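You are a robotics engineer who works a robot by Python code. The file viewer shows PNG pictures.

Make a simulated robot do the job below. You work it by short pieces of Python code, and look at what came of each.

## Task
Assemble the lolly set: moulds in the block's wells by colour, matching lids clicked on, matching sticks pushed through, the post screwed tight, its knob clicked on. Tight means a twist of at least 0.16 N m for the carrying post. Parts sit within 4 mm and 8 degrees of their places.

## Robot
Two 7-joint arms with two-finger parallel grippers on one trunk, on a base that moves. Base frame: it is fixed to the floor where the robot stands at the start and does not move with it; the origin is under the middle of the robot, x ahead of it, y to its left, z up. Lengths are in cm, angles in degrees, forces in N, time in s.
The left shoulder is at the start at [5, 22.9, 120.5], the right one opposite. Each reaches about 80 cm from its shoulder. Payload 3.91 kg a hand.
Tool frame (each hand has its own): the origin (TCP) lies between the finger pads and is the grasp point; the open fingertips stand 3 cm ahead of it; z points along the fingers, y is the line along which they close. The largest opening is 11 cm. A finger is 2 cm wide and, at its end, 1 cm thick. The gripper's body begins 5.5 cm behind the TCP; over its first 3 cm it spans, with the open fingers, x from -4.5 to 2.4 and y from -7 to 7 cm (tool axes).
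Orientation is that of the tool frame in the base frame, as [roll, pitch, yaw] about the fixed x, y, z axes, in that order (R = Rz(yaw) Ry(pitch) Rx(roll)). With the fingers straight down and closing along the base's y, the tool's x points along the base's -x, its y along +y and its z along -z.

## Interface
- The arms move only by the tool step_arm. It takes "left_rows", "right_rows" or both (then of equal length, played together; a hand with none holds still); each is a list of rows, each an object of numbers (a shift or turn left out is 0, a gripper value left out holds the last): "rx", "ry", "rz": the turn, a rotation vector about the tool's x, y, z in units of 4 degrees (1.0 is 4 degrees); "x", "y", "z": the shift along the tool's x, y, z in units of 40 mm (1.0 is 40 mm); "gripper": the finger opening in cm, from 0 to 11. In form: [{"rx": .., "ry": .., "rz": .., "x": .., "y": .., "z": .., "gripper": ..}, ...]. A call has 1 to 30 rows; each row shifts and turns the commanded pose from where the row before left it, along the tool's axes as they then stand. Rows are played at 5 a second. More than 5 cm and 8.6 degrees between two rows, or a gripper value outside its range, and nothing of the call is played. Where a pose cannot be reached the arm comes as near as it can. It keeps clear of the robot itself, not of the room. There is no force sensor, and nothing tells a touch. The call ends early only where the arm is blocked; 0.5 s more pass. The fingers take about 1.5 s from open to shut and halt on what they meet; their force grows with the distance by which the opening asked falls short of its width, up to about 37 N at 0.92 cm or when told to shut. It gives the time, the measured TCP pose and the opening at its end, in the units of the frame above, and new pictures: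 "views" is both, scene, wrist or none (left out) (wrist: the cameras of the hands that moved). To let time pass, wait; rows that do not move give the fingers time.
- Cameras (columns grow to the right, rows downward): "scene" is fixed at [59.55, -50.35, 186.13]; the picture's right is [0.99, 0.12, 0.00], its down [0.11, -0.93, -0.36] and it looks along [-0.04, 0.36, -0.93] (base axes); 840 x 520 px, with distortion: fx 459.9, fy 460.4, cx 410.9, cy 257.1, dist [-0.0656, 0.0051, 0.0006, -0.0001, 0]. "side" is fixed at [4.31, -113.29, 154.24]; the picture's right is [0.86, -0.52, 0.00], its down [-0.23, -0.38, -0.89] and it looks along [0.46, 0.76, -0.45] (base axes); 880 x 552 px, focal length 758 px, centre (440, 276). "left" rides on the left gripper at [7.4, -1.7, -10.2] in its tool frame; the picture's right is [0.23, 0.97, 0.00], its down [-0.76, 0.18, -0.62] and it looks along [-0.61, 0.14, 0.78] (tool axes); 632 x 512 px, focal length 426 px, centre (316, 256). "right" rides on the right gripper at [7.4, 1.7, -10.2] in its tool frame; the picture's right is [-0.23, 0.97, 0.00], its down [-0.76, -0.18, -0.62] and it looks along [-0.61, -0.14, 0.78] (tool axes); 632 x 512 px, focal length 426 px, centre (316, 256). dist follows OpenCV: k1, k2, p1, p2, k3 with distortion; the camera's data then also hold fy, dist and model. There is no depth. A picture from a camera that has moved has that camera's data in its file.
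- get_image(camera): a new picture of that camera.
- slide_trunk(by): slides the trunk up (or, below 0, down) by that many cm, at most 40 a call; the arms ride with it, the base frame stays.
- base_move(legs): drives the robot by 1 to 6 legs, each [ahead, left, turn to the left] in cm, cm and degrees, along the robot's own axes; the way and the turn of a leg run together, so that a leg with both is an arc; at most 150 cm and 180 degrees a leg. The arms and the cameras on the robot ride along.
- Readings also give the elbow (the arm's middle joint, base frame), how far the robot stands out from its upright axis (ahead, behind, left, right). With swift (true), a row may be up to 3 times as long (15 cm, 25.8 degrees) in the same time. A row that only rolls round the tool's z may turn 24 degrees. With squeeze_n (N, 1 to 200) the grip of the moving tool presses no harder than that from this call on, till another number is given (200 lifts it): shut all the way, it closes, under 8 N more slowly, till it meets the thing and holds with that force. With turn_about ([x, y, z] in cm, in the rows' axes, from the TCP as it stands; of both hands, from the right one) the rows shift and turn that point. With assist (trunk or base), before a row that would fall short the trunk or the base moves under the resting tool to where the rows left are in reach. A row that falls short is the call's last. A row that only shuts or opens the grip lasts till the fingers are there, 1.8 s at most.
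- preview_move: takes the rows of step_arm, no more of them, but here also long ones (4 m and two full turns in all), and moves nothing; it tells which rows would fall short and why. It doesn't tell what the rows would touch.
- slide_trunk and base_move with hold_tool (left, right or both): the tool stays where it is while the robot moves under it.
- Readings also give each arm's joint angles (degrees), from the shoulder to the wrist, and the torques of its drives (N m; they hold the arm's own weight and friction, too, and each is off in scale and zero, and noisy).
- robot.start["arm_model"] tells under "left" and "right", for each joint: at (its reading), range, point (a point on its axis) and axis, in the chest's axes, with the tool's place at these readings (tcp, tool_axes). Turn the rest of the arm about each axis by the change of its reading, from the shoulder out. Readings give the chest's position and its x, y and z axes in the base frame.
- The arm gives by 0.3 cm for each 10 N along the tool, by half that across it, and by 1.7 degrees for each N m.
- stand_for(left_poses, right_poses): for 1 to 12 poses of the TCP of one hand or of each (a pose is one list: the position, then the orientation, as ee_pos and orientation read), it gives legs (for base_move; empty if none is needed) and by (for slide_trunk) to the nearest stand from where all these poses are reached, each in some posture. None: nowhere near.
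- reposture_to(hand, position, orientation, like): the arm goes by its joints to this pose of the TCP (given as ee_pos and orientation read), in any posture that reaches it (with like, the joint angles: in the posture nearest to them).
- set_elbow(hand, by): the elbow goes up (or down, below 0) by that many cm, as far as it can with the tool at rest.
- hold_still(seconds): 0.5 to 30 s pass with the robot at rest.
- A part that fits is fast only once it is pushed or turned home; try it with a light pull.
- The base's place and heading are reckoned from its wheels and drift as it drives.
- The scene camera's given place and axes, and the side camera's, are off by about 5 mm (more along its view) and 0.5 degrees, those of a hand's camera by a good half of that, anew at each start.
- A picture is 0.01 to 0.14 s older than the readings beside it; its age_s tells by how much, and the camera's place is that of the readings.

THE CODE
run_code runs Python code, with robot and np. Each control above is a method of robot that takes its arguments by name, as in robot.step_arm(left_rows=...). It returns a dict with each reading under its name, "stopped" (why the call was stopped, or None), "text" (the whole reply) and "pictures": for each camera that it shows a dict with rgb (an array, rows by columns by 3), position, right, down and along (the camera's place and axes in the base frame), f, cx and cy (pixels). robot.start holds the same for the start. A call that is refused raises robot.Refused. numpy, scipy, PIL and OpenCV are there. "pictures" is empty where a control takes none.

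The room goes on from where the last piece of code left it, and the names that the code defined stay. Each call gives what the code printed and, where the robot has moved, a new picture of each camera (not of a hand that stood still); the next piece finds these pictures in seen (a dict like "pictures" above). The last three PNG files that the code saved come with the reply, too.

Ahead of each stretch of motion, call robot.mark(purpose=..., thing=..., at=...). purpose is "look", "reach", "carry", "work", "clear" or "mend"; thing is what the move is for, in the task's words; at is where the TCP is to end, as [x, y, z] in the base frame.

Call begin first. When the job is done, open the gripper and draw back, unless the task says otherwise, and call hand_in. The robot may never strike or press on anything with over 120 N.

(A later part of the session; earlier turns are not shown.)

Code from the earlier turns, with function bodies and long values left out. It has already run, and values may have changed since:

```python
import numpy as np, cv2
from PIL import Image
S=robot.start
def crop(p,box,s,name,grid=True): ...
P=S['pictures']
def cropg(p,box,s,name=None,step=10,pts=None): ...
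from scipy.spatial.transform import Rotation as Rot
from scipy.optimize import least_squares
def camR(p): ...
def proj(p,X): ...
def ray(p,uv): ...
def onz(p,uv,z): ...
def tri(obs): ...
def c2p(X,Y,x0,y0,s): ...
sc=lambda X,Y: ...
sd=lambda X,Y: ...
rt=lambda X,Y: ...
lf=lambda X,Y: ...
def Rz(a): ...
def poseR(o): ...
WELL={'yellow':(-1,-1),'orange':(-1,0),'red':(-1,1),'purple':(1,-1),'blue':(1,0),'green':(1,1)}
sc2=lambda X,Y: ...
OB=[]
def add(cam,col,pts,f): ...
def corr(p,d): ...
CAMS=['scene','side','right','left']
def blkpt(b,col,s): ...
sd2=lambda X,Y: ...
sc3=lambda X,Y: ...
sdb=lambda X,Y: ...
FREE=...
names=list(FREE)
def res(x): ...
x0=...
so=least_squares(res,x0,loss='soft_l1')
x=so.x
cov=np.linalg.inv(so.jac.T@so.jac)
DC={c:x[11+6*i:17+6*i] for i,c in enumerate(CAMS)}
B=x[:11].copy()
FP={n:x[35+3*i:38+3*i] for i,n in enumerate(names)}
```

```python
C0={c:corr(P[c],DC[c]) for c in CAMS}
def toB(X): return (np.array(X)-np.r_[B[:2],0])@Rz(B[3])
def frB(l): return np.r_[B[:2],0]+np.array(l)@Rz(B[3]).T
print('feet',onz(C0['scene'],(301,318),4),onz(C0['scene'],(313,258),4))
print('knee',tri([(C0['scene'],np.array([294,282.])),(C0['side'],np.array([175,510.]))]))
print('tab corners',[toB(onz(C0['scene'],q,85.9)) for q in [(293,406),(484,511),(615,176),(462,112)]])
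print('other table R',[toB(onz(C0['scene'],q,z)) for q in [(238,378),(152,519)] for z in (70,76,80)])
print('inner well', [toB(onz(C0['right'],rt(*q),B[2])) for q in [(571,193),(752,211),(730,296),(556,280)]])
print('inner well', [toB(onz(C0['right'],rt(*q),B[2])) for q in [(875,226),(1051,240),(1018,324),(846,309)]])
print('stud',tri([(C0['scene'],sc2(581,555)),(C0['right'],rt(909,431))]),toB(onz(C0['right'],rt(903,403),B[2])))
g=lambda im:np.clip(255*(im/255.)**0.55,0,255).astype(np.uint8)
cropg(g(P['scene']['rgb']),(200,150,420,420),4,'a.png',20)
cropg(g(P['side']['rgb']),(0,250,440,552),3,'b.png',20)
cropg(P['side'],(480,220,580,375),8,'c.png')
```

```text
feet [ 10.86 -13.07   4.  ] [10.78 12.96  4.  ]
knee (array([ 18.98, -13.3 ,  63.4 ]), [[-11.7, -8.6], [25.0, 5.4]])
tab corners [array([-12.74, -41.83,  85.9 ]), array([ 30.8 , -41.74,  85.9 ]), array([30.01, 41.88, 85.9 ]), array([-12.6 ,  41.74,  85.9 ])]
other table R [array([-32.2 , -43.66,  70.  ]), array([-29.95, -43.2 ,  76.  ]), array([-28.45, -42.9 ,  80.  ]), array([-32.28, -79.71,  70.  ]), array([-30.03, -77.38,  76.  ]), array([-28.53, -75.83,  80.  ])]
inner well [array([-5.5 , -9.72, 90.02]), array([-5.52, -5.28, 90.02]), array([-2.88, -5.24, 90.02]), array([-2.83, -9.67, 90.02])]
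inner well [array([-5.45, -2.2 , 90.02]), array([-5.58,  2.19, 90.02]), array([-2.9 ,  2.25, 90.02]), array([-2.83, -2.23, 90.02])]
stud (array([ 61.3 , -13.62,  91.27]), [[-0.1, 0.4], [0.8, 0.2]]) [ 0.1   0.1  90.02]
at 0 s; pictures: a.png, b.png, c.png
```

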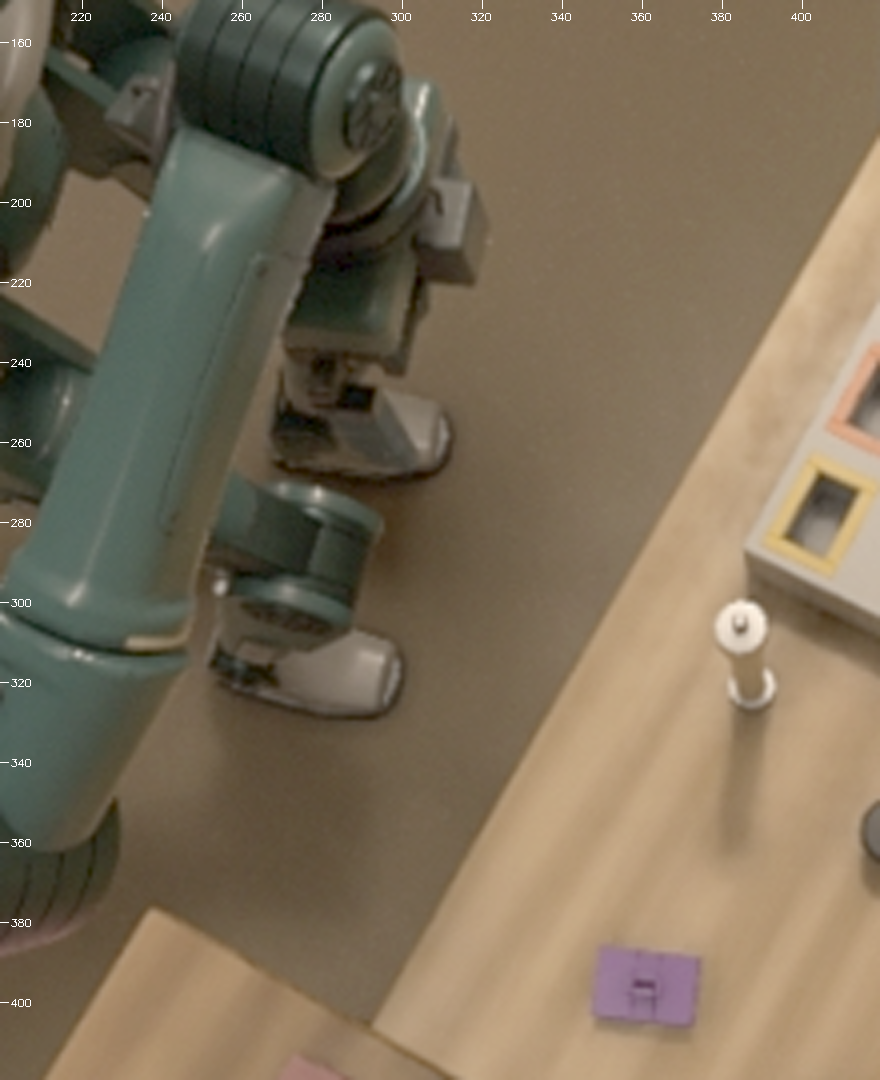

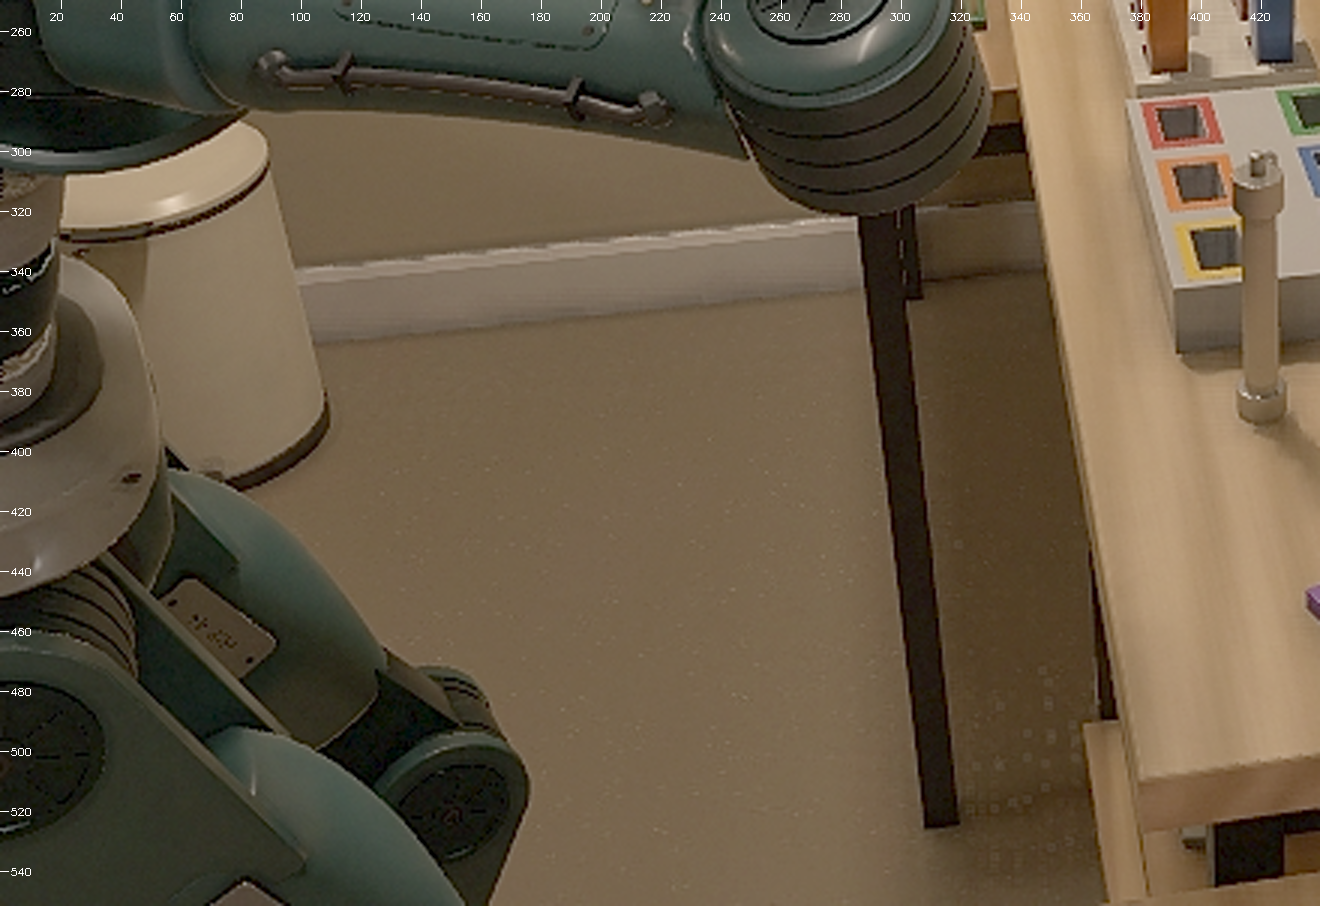

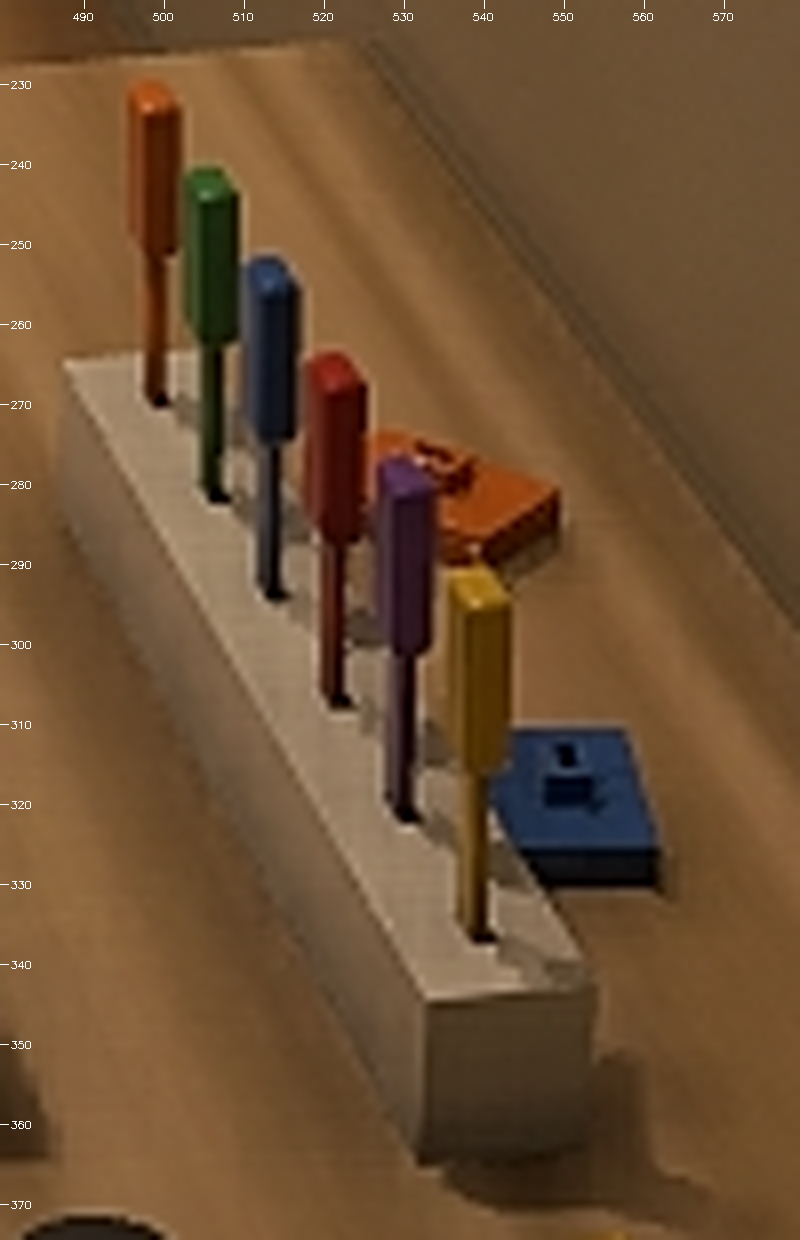

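```python
def ony(p,uv,y):
    d=ray(p,uv); return p['position']+d*(y-p['position'][1])/d[1]
for y in (-14,-11,-8): print('R knee',ony(C0['scene'],(294,281),y))
for y in (8,11,14): print('L knee',ony(C0['side'],(176,510),y))
for y in (-5,0,5): print('pelvis',ony(C0['side'],(55,410),y))
print('shelf1',tri([(C0['right'],np.array([530,96.])),(C0['left'],lf(1468,318))]))
for a,b in [((530,46),(354,72)),]: print('shelf2',tri([(C0['right'],np.array(a,float)),(C0['left'],np.array(b,float))]))
for z in (20,30,40,50,60): print(z,toB(onz(C0['left'],lf(1468,318),z)),toB(onz(C0['right'],(155,47),z)),toB(onz(C0['right'],(210,2),z)),toB(onz(C0['right'],(532,46),z)))
cropg(g(P['side']['rgb']),(160,0,340,200),6,'a.png',20)
cropg(g(P['scene']['rgb']),(265,0,385,120),8,'b.png',20)
cropg(P['side'],(425,360,645,475),6,'c.png')
```

```text
R knee [ 21.57 -14.    59.52]
R knee [ 18.43 -11.    49.1 ]
R knee [15.29 -8.   38.68]
L knee [17.96  8.   47.63]
L knee [18.29 11.   45.  ]
L knee [18.63 14.   42.37]
pelvis [ 2.94 -5.   85.53]
pelvis [ 2.87  0.   82.38]
pelvis [ 2.8   5.   79.22]
shelf1 (array([ 98.89,  45.06, -32.63]), [[-0.1, 6.2], [1.7, -5.2]])
shelf2 (array([61.92, 23.78, 18.62]), [[1.3, -4.8], [-2.0, 3.6]])
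20 [ 0.75 50.14 20.  ] [ -1.25 -48.43  20.  ] [-11.61 -35.88  20.  ] [-11.75  35.27  20.  ]
30 [-2.33 46.57 30.  ] [ -3.87 -45.2   30.  ] [-13.24 -33.87  30.  ] [-13.37  30.43  30.  ]
40 [-5.41 42.99 40.  ] [ -6.5  -41.98  40.  ] [-14.87 -31.85  40.  ] [-14.98  25.59  40.  ]
50 [-8.49 39.42 50.  ] [ -9.13 -38.75  50.  ] [-16.5  -29.83  50.  ] [-16.6   20.75  50.  ]
60 [-11.57  35.85  60.  ] [-11.76 -35.53  60.  ] [-18.13 -27.82  60.  ] [-18.22  15.92  60.  ]
at 0 s; pictures: a.png, b.png, c.png
```

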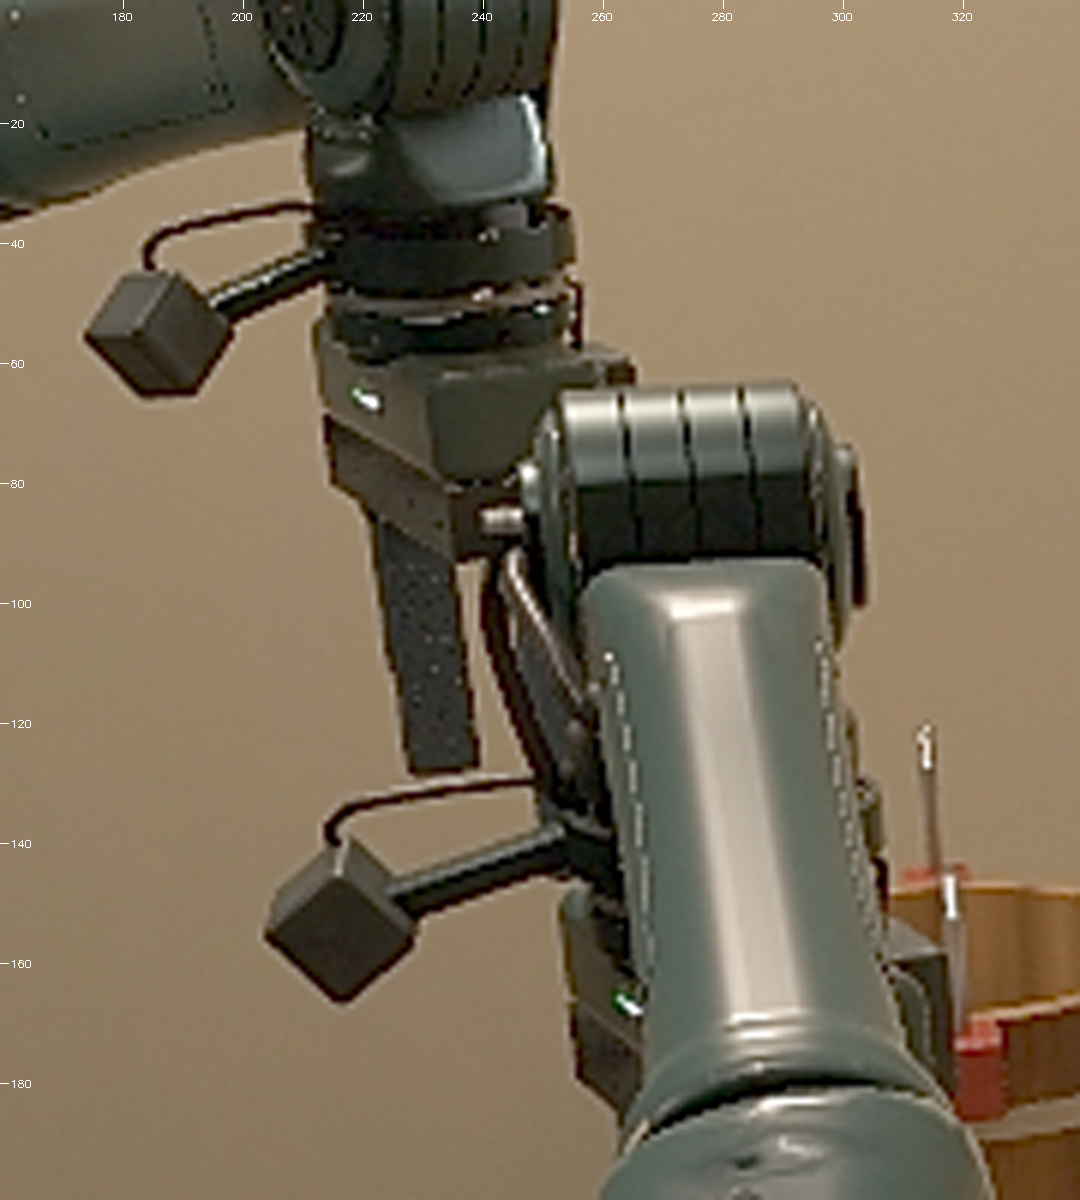

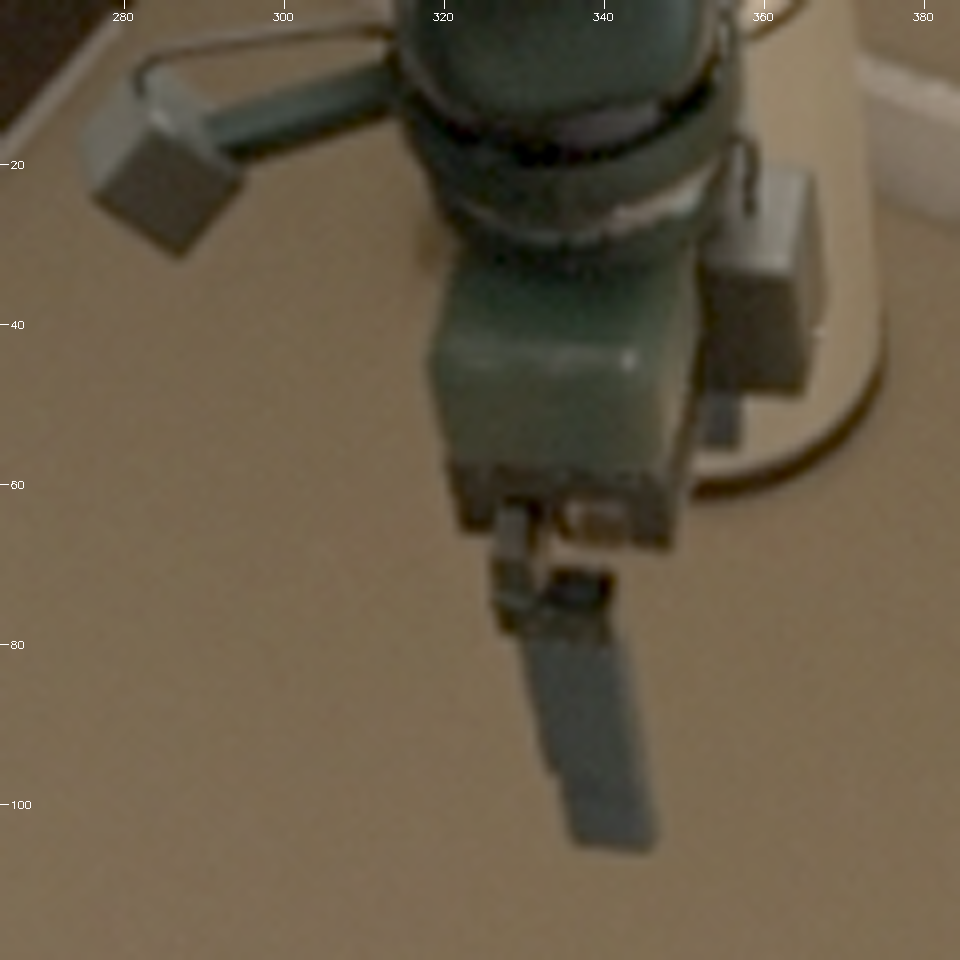

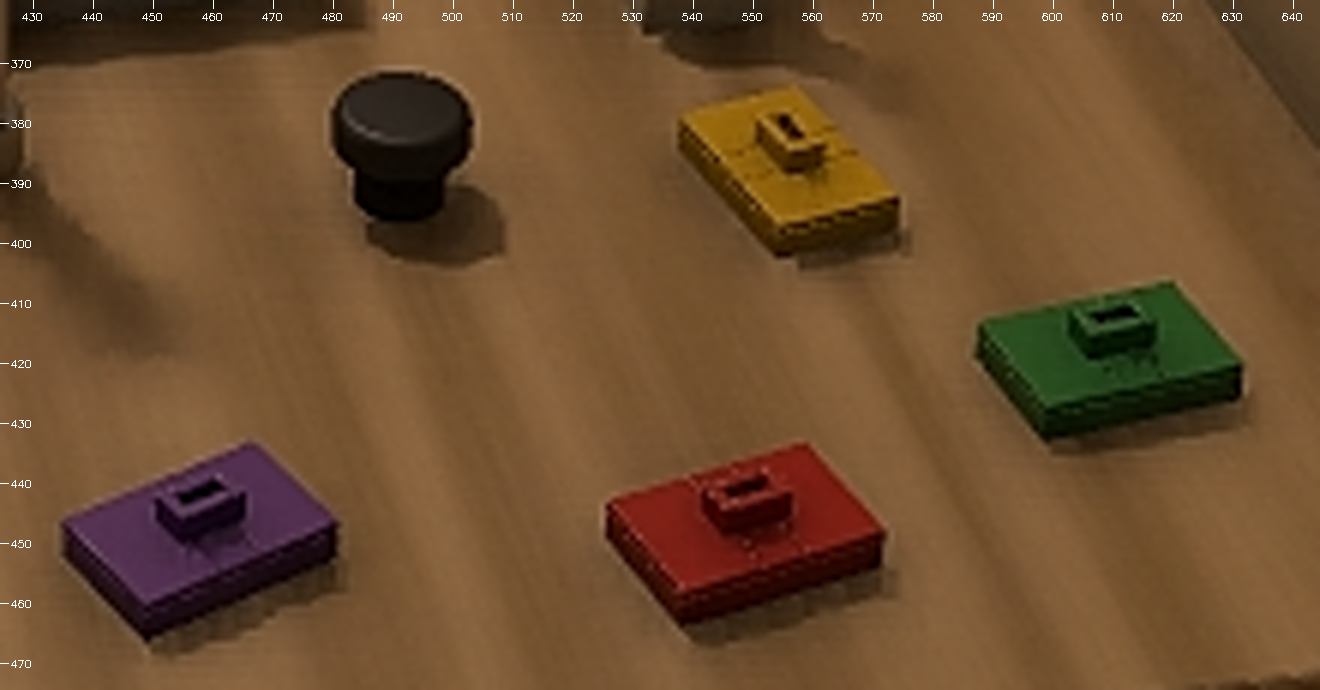

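```python
s6=lambda X,Y:c2p(X,Y,425,360,6); s5=lambda X,Y:c2p(X,Y,330,280,5); s8=lambda X,Y:c2p(X,Y,480,220,8)
T=lambda a,b:toB(tri([(C0['scene'],a),(C0['side'],b)])[0])
LC={'purple':[T(s5(100,531),s6(62,523)),T(s5(228,546),s6(252,441)),T(s5(217,632),s6(338,523)),T(s5(88,617),s6(148,610))],
'red':[T(s5(342,714),s6(606,502)),T(s5(469,746),s6(805,442)),T(s5(447,832),s6(885,533)),T(s5(321,800),s6(683,597))],
'green':[T(s5(627,731),s6(978,326)),T(s5(751,773),s6(1171,281)),T(s5(725,860),s6(1243,364)),T(s5(600,815),s6(1047,413))],
'yellow':[T(s5(632,463),s6(678,120)),T(s5(715,484),s6(797,86)),T(s5(683,610),s6(899,197)),T(s5(601,590),s6(777,230))]}
LC['blue']=[toB(onz(C0['scene'],sc(*q),87.0)) for q in [(766,1012),(829,1055),(763,1150),(698,1105)]]
LC['orange']=[toB(onz(C0['scene'],sc(*q),87.0)) for q in [(860,769),(933,755),(969,858),(895,873)]]
for k,v in LC.items():
    v=np.array(v); e1=(v[1]-v[0]+v[2]-v[3])/2; e2=(v[3]-v[0]+v[2]-v[1])/2
    print(k,v.mean(0),np.linalg.norm(e1).round(2),np.linalg.norm(e2).round(2),np.degrees(np.arctan2(e1[1],e1[0])).round(1),np.degrees(np.arctan2(e2[1],e2[0])).round(1))
def zat(p,uv,xy):
    d=ray(p,uv); t=(np.array(xy[:2])-p['position'][:2])@d[:2]/(d[:2]@d[:2]); return p['position']+t*d
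print('lid bottoms',[zat(C0['side'],s6(*q),frB(LC[k][3]))[2] for k,q in [('purple',(148,640)),('red',(683,625)),('green',(1047,440)),('yellow',(777,256))]])
xy=FP['s_yellow']
print('stick',[zat(C0['side'],s8(*q),xy)[2] for q in [(478,585),(478,762),(478,925)]])
xy=FP['posttip']
print('post',[zat(C0['side'],sd(*q),xy)[2] for q in [(432,330),(434,385),(436,468),(443,955),(445,1015)]])
print('post widths',[np.linalg.norm(zat(C0['side'],sd(*a),xy)-zat(C0['side'],sd(*b),xy)) for a,b in [((366,420),(503,420)),((391,700),(490,700)),((377,985),(514,985)),((412,360),(455,360))]])
xy=FP['knob']
print('knob',[zat(C0['side'],s6(*q),xy)[2] for q in [(402,106),(402,142),(400,196)]],[np.linalg.norm(zat(C0['side'],s6(*a),xy)-zat(C0['side'],s6(*b),xy)) for a,b in [((331,125),(474,125)),((353,195),(447,195))]])
print('mould',[toB(onz(C0['left'],lf(*q),94.75)) for q in [(880,742),(1022,806),(972,742),(935,808)]])
cropg(P['left'],(205,205,275,285),14,'a.png',10)
cropg(P['right'],(70,180,200,260),9,'b.png',10)
cropg(P['scene'],(475,220,570,365),9,'c.png',10)
```

```text
purple [ -1.02 -33.47  86.83] 5.3 3.49 21.6 -68.6
red [ 11.12 -35.67  86.84] 5.27 3.42 13.5 -77.4
green [ 21.63 -31.29  86.86] 5.25 3.45 8.2 -83.3
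yellow [ 16.63 -22.39  86.85] 3.53 5.33 12.9 -79.7
blue [22.27 -2.57 87.  ] 3.33 5.36 -9.5 -101.2
orange [23.74 12.19 87.  ] 3.57 5.18 38.5 -50.7
lid bottoms [np.float64(85.9511086120281), np.float64(86.00805614129902), np.float64(86.02453132244703), np.float64(86.11890222176547)]
stick [np.float64(97.65277674523772), np.float64(93.65735685255652), np.float64(89.87283735189634)]
post [np.float64(100.9244209232483), np.float64(99.77726471732979), np.float64(98.02613040527515), np.float64(87.2326234660086), np.float64(85.83721562126061)]
post widths [np.float64(2.515776561623784), np.float64(1.862482177459957), np.float64(2.642777932327962), np.float64(0.78573299689008)]
knob [np.float64(88.5683668323932), np.float64(87.47560518032034), np.float64(85.81617331882377)] [np.float64(3.6068405179370906), np.float64(2.391507695868593)]
mould [array([-3.4 , 17.62, 94.75]), array([-3.53, 22.  , 94.75]), array([-4.81, 19.73, 94.75]), array([-2.09, 19.97, 94.75])]
at 0 s; pictures: a.png, b.png, c.png
```

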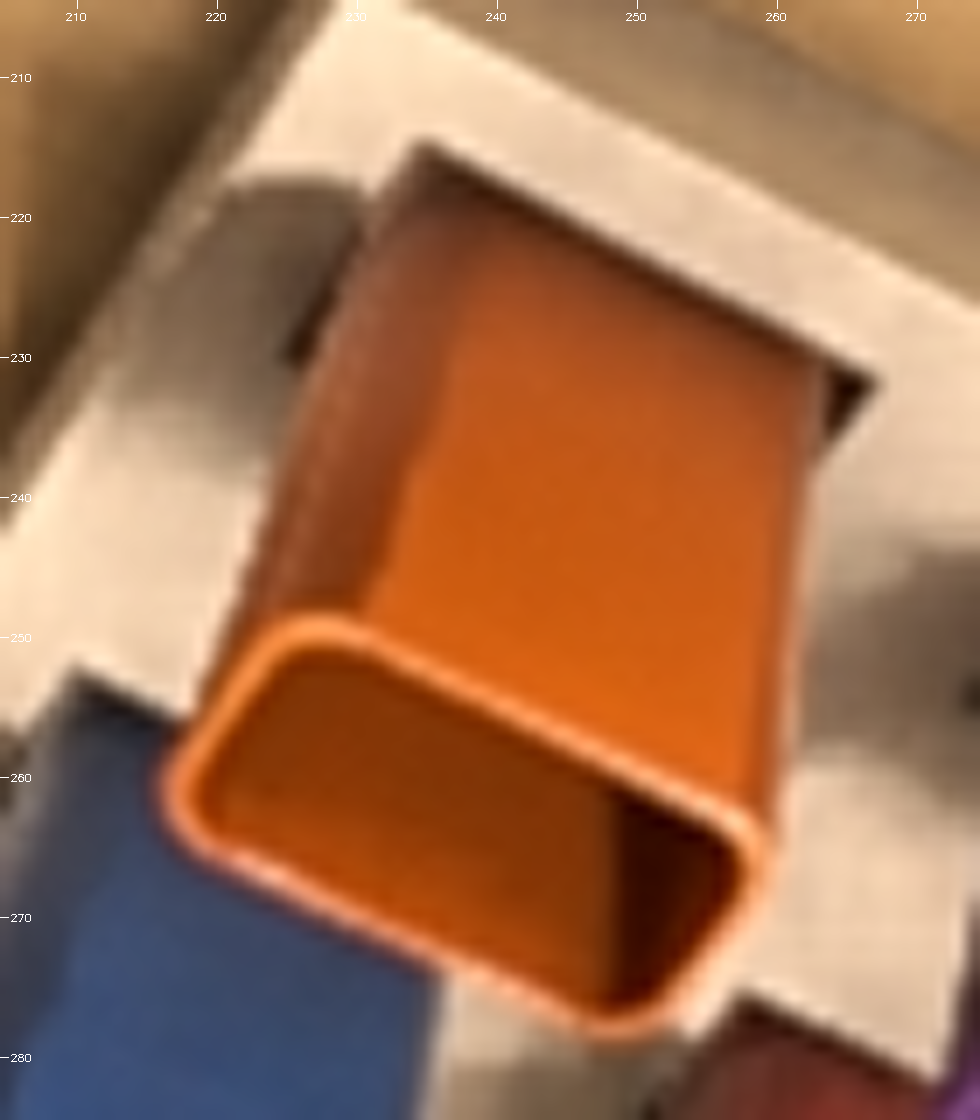

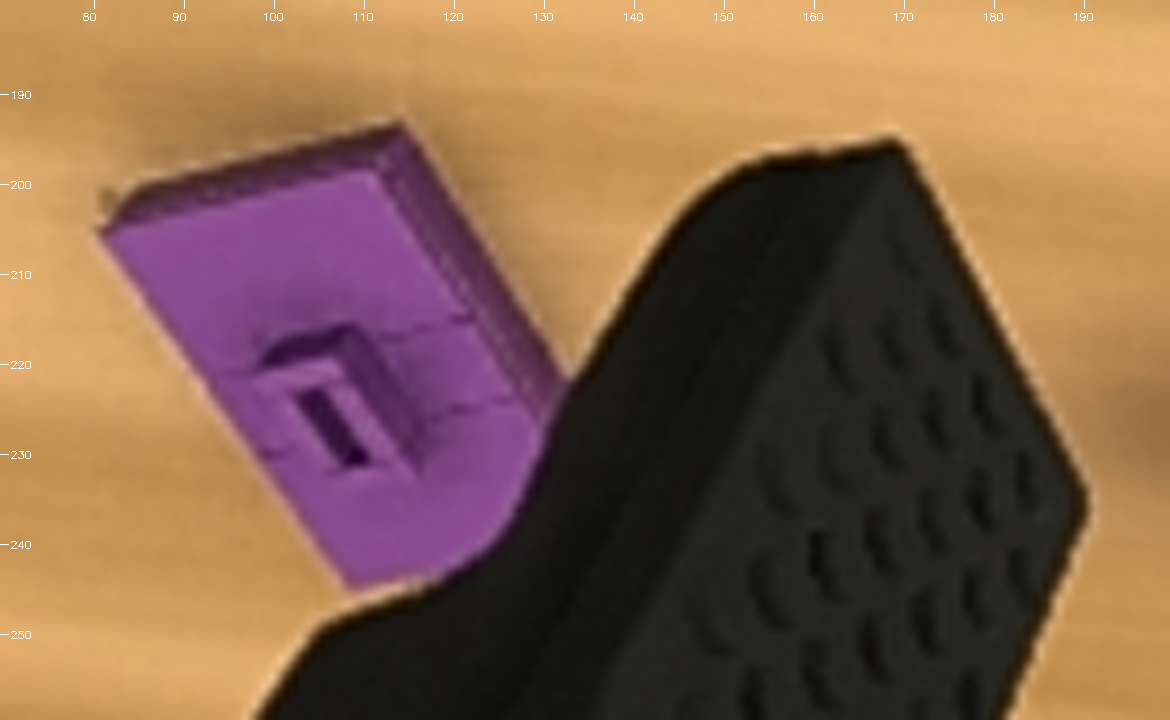

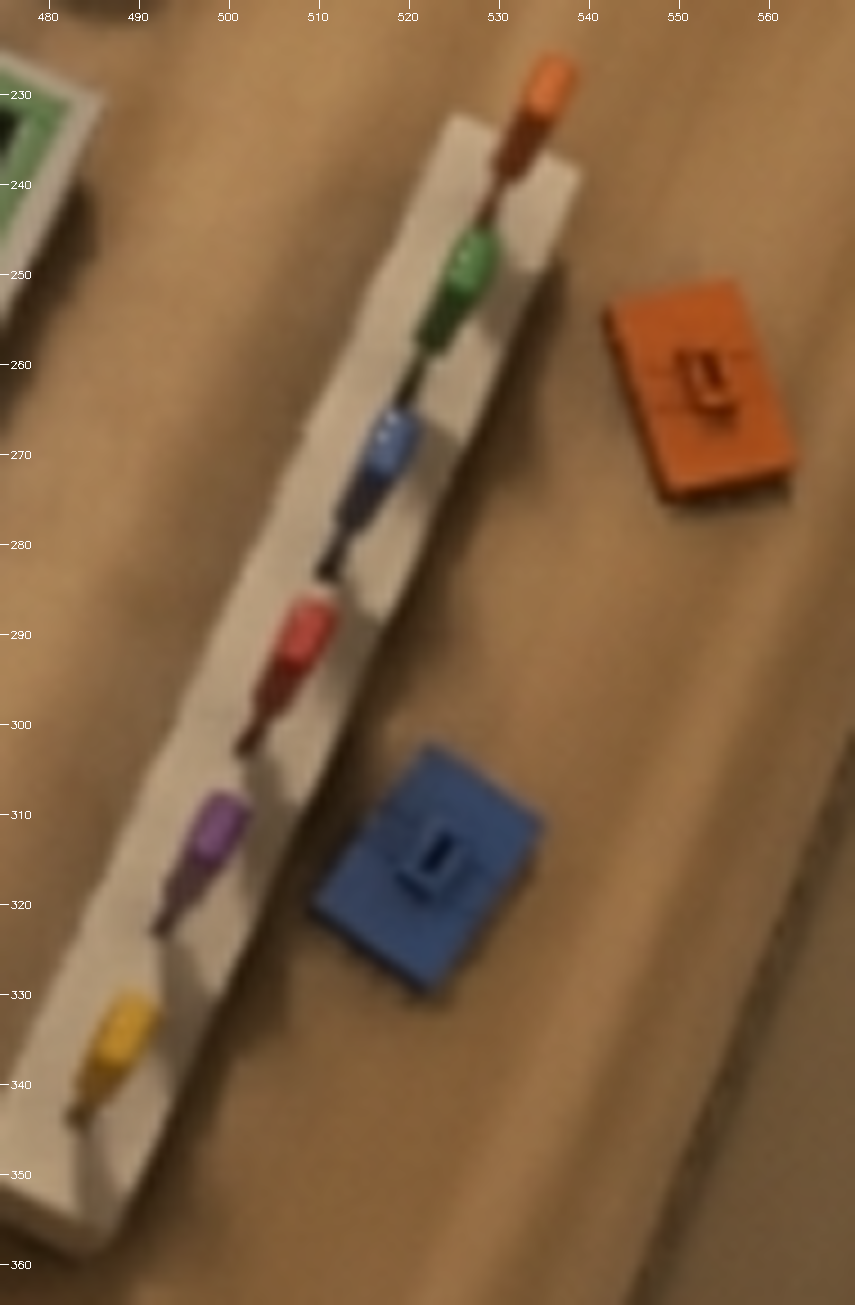

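```python
def Rdown(phi):
    c,s=np.cos(np.radians(phi)),np.sin(np.radians(phi))
    return np.array([[c,s,0],[s,-c,0],[0,0,-1.]])
def mkrow(p0,R0,p1,R1,g=None):
    d=R0.T@(p1-p0)/4; r=np.degrees(Rot.from_matrix(R0.T@R1).as_rotvec())/4
    row=dict(x=float(d[0]),y=float(d[1]),z=float(d[2]),rx=float(r[0]),ry=float(r[1]),rz=float(r[2]))
    if g is not None: row['gripper']=float(g)
    return row
def prev(hand,ways,stand):
    p=np.array(S[hand+'_ee_pos']);R=poseR(S[hand+'_orientation']);rows=[]
    for v,u,z,ph in ways:
        p1=np.array([v-stand[0],u-stand[1],z]);R1=Rdown(ph); rows.append(mkrow(p,R,p1,R1));p,R=p1,R1
    r=robot.preview_move(**{hand+'_rows':rows}); print(hand,r['text'][:700]); return r
st=(-36.5,2)
r=prev('left',[(-3.5,19.9,105,180),(-3.5,19.9,95.5,180),(-3.5,19.9,105,180),(-4.2,0,105,180),(-4.2,0,95.5,180),(3.5,33.8,105,180),(3.5,33.8,95.5,180),(3.5,33.8,106,180),(-4.2,-7.5,106,180),(-4.2,-7.5,95.5,180),(-4.2,-7.5,106,180),(23.7,12.2,104,219),(23.7,12.2,89.9,219),(23.7,12.2,104,219),(-4.2,0,104,180)],st)
print(r.keys())
r=prev('right',[(-1,-33.5,105,111.6),(-1,-33.5,89.9,111.6),(-1,-33.5,106,111.6),(4.2,-7.5,106,180),(4.2,-7.5,98,180),(21.6,-31.3,105,98),(21.6,-31.3,89.9,98),(21.6,-31.3,105,98),(4.2,7.5,105,180),(-4.2,7.5,105,180),(22.3,-2.6,105,169.7),(22.3,-2.6,89.9,169.7)],st)
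r=prev('right',[(16.5,-12.3,105,90),(16.5,-12.3,97.7,90),(16.5,-12.3,112,90),(-4.2,-7.5,112,90),(-4.2,-7.5,100,90),(16.5,12.5,105,90),(16.5,12.5,97.7,90),(16.5,12.5,112,90),(-4.2,7.5,112,90),(-4.2,7.5,100,90)],st)
r=prev('left',[(16.5,-12.3,105,90),(16.5,-12.3,97.7,90),(16.5,-12.3,112,90),(-4.2,-7.5,112,90),(-4.2,-7.5,100,90),(16.5,12.5,105,90),(16.5,12.5,97.7,90),(16.5,12.5,112,90),(-4.2,7.5,112,90),(-4.2,7.5,100,90),(22.3,-2.6,105,169.7),(22.3,-2.6,89.9,169.7)],st)
# gripper outline overlay
def toolpts(hand,r,L): return np.array(r[hand+'_ee_pos'])+np.array(L,float)@poseR(r[hand+'_orientation']).T
L=[(x,y,z) for x in(-2.4,2.4) for y in(-5,5) for z in (-5.5,)]+[(7.4,-1.7,-10.2)]+[(x,y,3) for x in(-1,1) for y in (-5.5,5.5)]
cropg(g(P['side']['rgb']),(160,0,340,200),6,'a.png',20,pts=proj(C0['side'],toolpts('left',S,L)))
cropg(g(P['scene']['rgb']),(265,0,385,120),8,'b.png',20,pts=proj(C0['scene'],toolpts('left',S,L)))
```

```text
left every row is in reach
dict_keys(['stopped', 'text', 'every row is in reach', 'pictures'])
right right hand would fall short: row 9, 10, 11 (row 9: the arm would meet the other arm; short by 7.2 cm and 14.0 degrees; another posture of the arm reaches the last pose; with assist the robot looks for a place from which the rows are in reach)
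right right hand would fall short: row 6, 7, 8, 9, 10 (row 6: the arm would meet the other arm; short by 17.4 cm and 0.0 degrees; another posture of the arm reaches the last pose; with assist the robot looks for a place from which the rows are in reach)
left left hand would fall short: row 1, 2, 3 (row 1: joint 2 at its end (1 is at the shoulder); short by 1.0 cm and 2.0 degrees; the last pose is in reach with the trunk moved by -5.0 cm; with assist the robot looks for a place from which the rows are in reach)
at 0 s; pictures: scene, side, a.png, b.png
```

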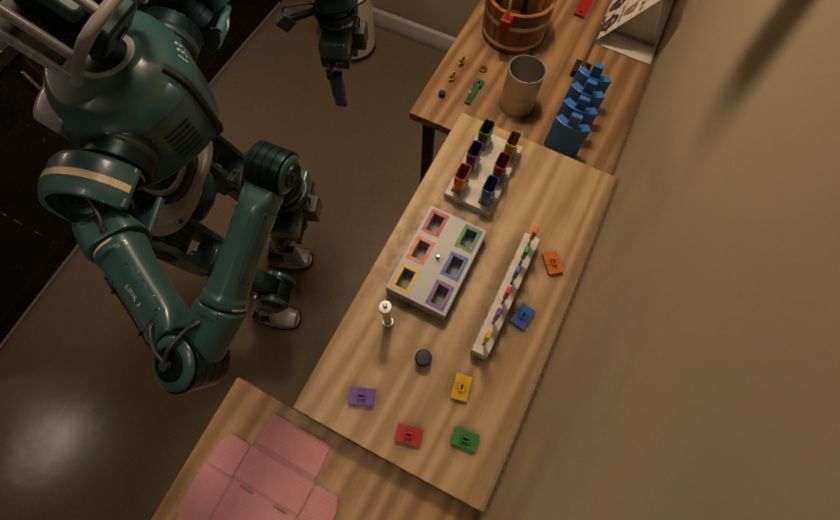

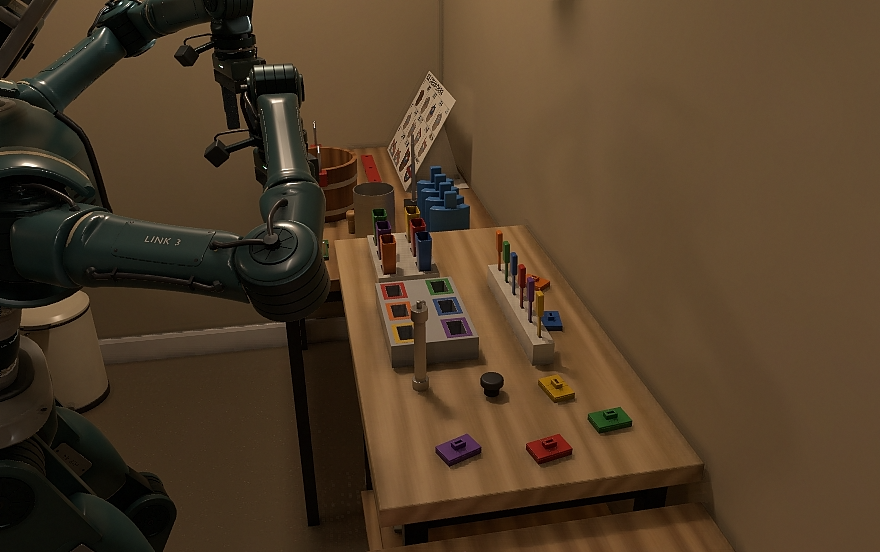

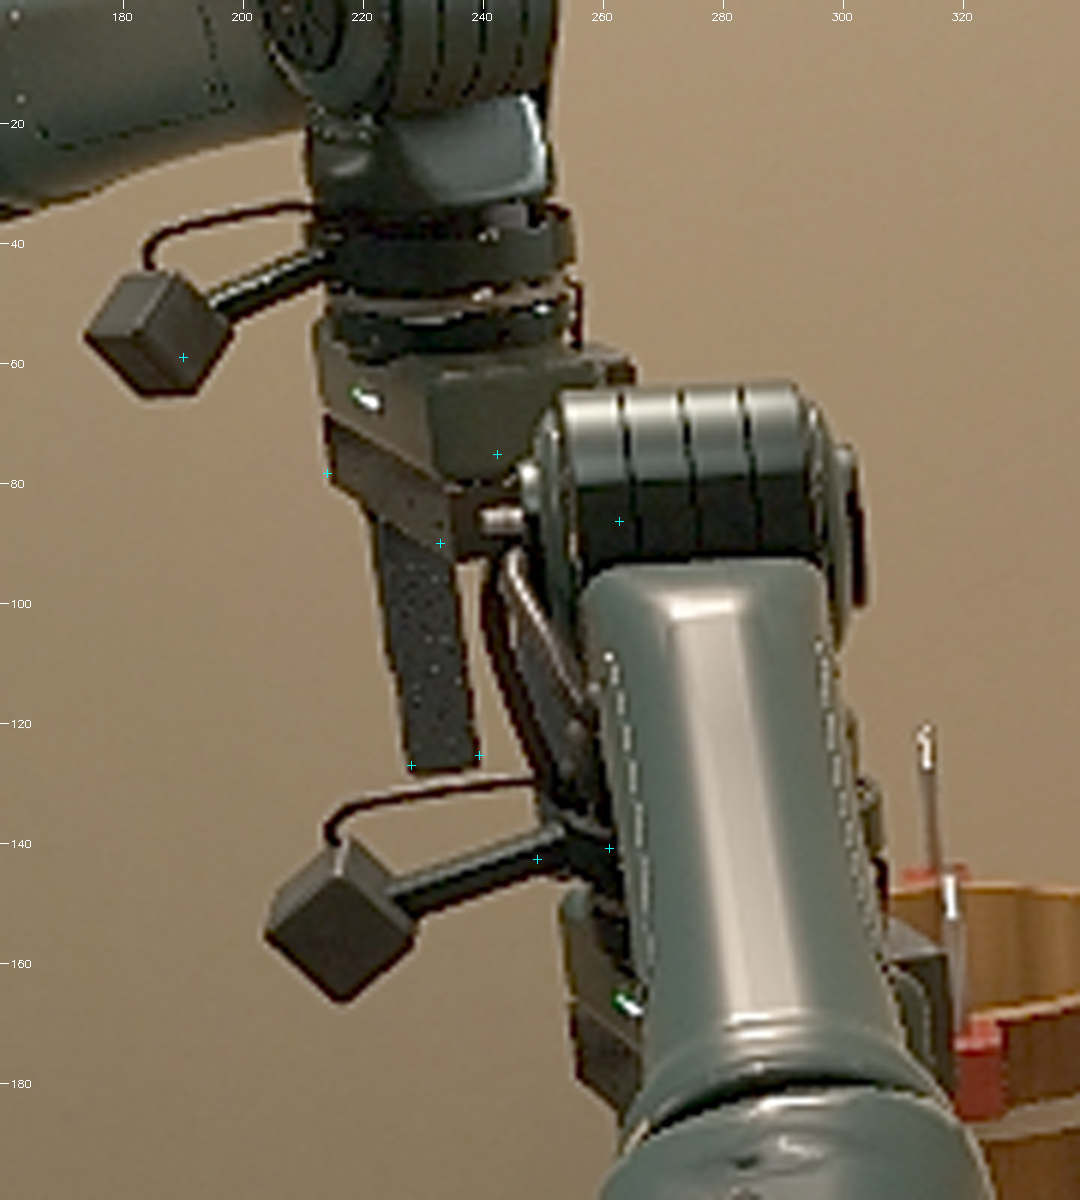

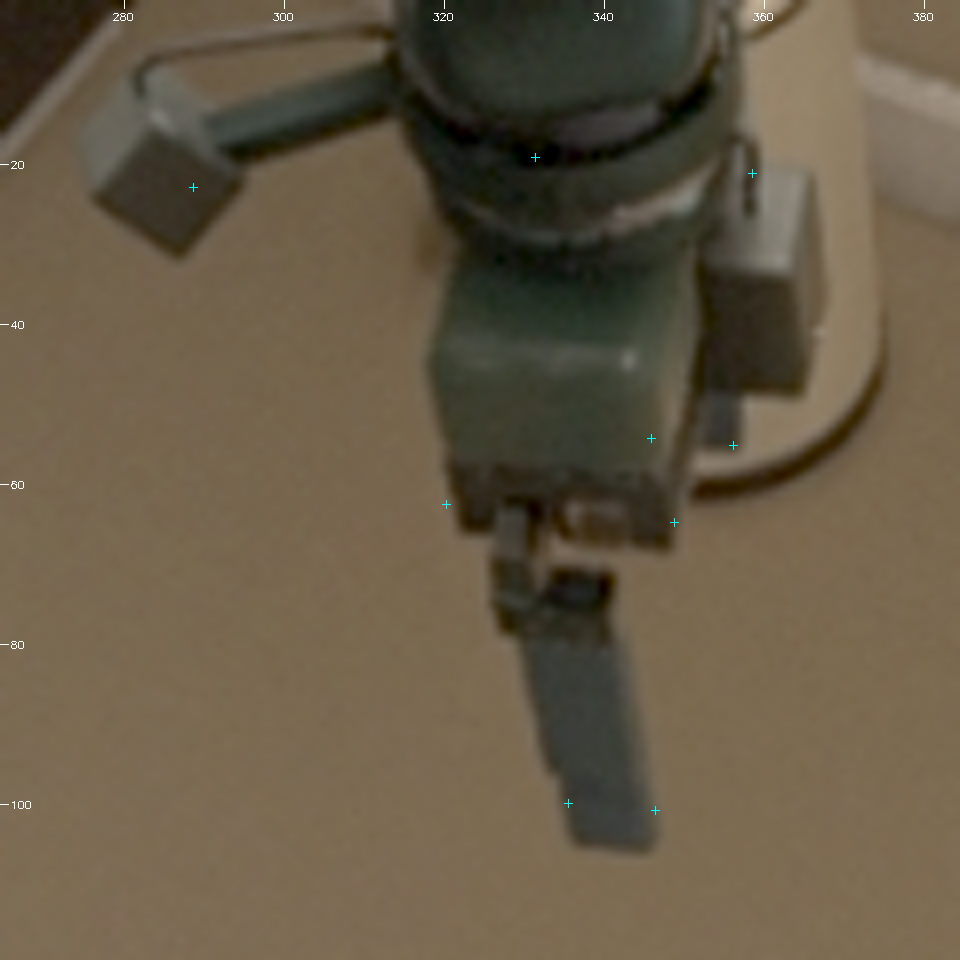

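```python
D=frB([-36.5,2,0])[:2]; th=np.radians(B[3])
M=np.array([[np.sin(th),-(1-np.cos(th))],[1-np.cos(th),np.sin(th)]])/th
d=np.linalg.solve(M,D); print(D,d)
robot.mark(purpose='reach',thing='moulds',at=frB([4,11.3,121.3]).tolist())
r=robot.base_move(legs=[[float(d[0]),float(d[1]),float(B[3])]])
print(r['text'])
LOG=[]
def snap(cam,r,tag=''):
    q=robot.get_image(camera=cam); p=q['pictures'][cam]; p=dict(p); p['cam']=cam; p['tag']=tag
    return p,q
p,q=snap('left',r); print(q['text']); print(q.keys())
```

```text
[27.78  0.89] [27.33  5.82]
time_s: 6.4
left_ee_pos: [64.43, -0.68, 121.33]
left_orientation: [-179.9, 0.0, 164.3]
left_width: 11.02
left_joint angles: [117.0, 29.7, -87.4, 98.3, 116.0, -101.8, 72.0]
left_joint torques: [12.04, -1.05, 5.44, -3.24, 0.07, 0.05, -0.05]
left_elbow: [61.52, 28.7, 133.55]
right_ee_pos: [52.83, -27.26, 113.22]
right_orientation: [-180.0, -0.1, 164.1]
right_width: 11.0
right_joint angles: [84.6, 48.0, -59.7, 119.7, -79.7, 114.4, -107.1]
right_joint torques: [11.76, 0.5, 5.79, -0.4, 0.03, -0.15, 0.09]
right_elbow: [36.7, -48.63, 119.24]
trunk travel left (down, up): [-42.5, 7.8]
robot x, y, heading: [22.71, 1.5, -16.1]
stands out: [45.1, 29.5, 42.4, 51.7]
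chest position: [22.81, 1.47, 120.49]
chest axes: [[0.9617, -0.2741, 0.0], [0.2741, 0.9617, 0.0], [0.0, 0.0, 1.0]]
stopped in leg 1: the robot was blocked (the scanner: something stands in the base's way); the commanded pose is now the measured one
taken
dict_keys(['stopped', 'text', 'taken', 'pictures'])
at 6 s; pictures: scene, right, left, side
```

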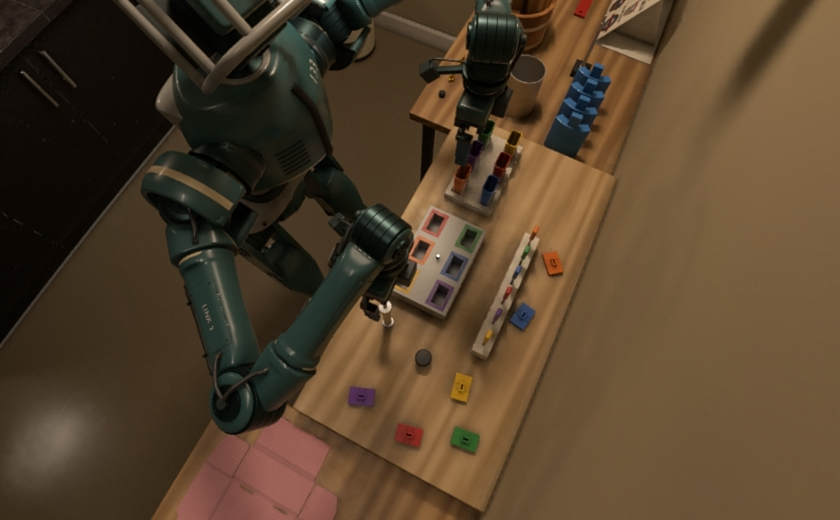

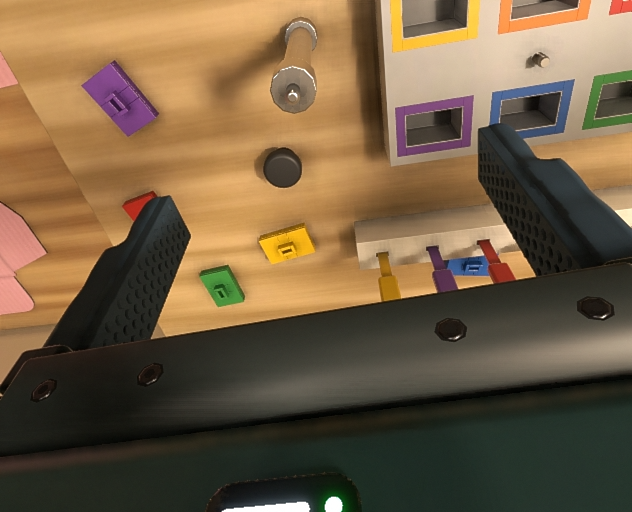

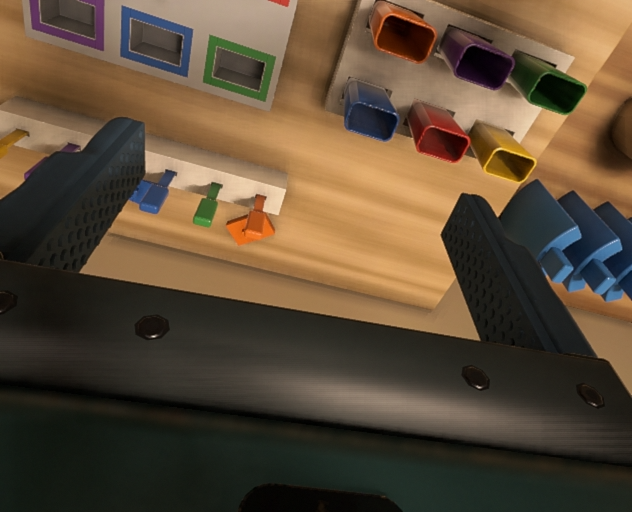

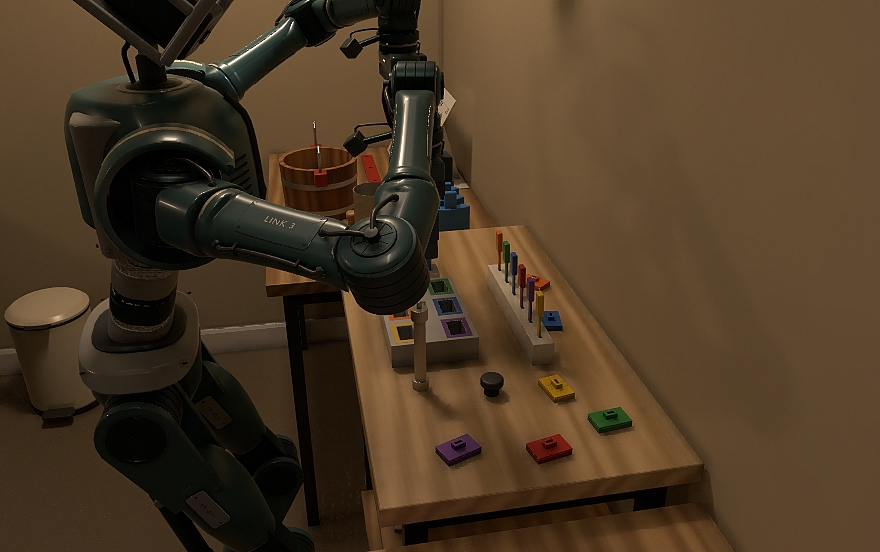

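```python
R1=r; V1={k:dict(v) for k,v in seen.items()}
print(toB([22.71,1.5,0]))
def poseB(v,u,z,ph,tilt=0):
    R=Rz(B[3])@Rdown(ph)@Rot.from_euler('y',tilt,degrees=True).as_matrix()
    return frB([v,u,z]),R
def pl(*a):
    p,R=poseB(*a); return list(map(float,np.r_[p,Rot.from_matrix(R).as_euler('xyz',degrees=True)]))
def prevB(hand,ways,rd=None):
    rd=rd or R1
    p=np.array(rd[hand+'_ee_pos']);R=poseR(rd[hand+'_orientation']);rows=[]
    for w in ways:
        p1,R1_=poseB(*w); rows.append(mkrow(p,R,p1,R1_));p,R=p1,R1_
    t=robot.preview_move(**{hand+'_rows':rows})['text']; print(hand,ways[-1],t[:600])
for t in (0,-10,-20): prevB('left',[(23.7,12.2,104,219,t),(23.7,12.2,89.9,219,t)])
for t in (0,): prevB('right',[(22.3,-2.6,104,169.7,t),(22.3,-2.6,89.9,169.7,t)])
prevB('right',[(21.6,-31.3,104,98),(21.6,-31.3,89.9,98)])
prevB('left',[(16.5,12.5,108,90),(16.5,12.5,97.7,90)])
prevB('left',[(16.5,2.5,108,90),(16.5,2.5,97.7,90)])
prevB('right',[(16.5,2.5,108,90),(16.5,2.5,97.7,90)])
print(robot.stand_for(left_poses=[pl(23.7,12.2,89.9,219)])['text'])
print(robot.stand_for(right_poses=[pl(23.7,12.2,89.9,129)])['text'])
print(robot.stand_for(right_poses=[pl(22.3,-2.6,89.9,169.7)])['text'])
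print(robot.stand_for(left_poses=[pl(23.7,12.2,89.9,219)],right_poses=[pl(22.3,-2.6,89.9,169.7)])['text'])
```

```text
[-41.46   0.81   0.  ]
left (23.7, 12.2, 89.9, 219, 0) left hand would fall short: row 1, 2 (row 1: the arm is stretched; short by 2.4 cm and 3.0 degrees; no clear posture reaches the last pose from here; it does with the base 10.0 cm ahead and 0.0 to the left; it does with the tool turned by [-13.0, -27.0, 0.0] degrees about the base axes; with assist the robot looks for a place from which the rows are in reach)
left (23.7, 12.2, 89.9, 219, -10) left hand would fall short: row 2 (row 2: the arm is stretched; short by 4.6 cm and 0.0 degrees; the last pose is in reach with the trunk moved by -10.0 cm; with assist the robot looks for a place from which the rows are in reach)
left (23.7, 12.2, 89.9, 219, -20) every row is in reach
right (22.3, -2.6, 89.9, 169.7, 0) every row is in reach
right (21.6, -31.3, 89.9, 98) every row is in reach
left (16.5, 12.5, 97.7, 90) every row is in reach
left (16.5, 2.5, 97.7, 90) every row is in reach
right (16.5, 2.5, 97.7, 90) every row is in reach
legs: [[-7.5, 0.0, 0.0], [0.0, 0.0, -60.0]]
by: -10.0
legs: [[-7.5, 7.5, 0.0], [0.0, 0.0, 60.0]]
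by: -10.0
legs: [[-7.5, 0.0, 0.0], [0.0, 0.0, 60.0]]
by: -10.0
legs: None
by: None
at 6 s; pictures: scene, side
```

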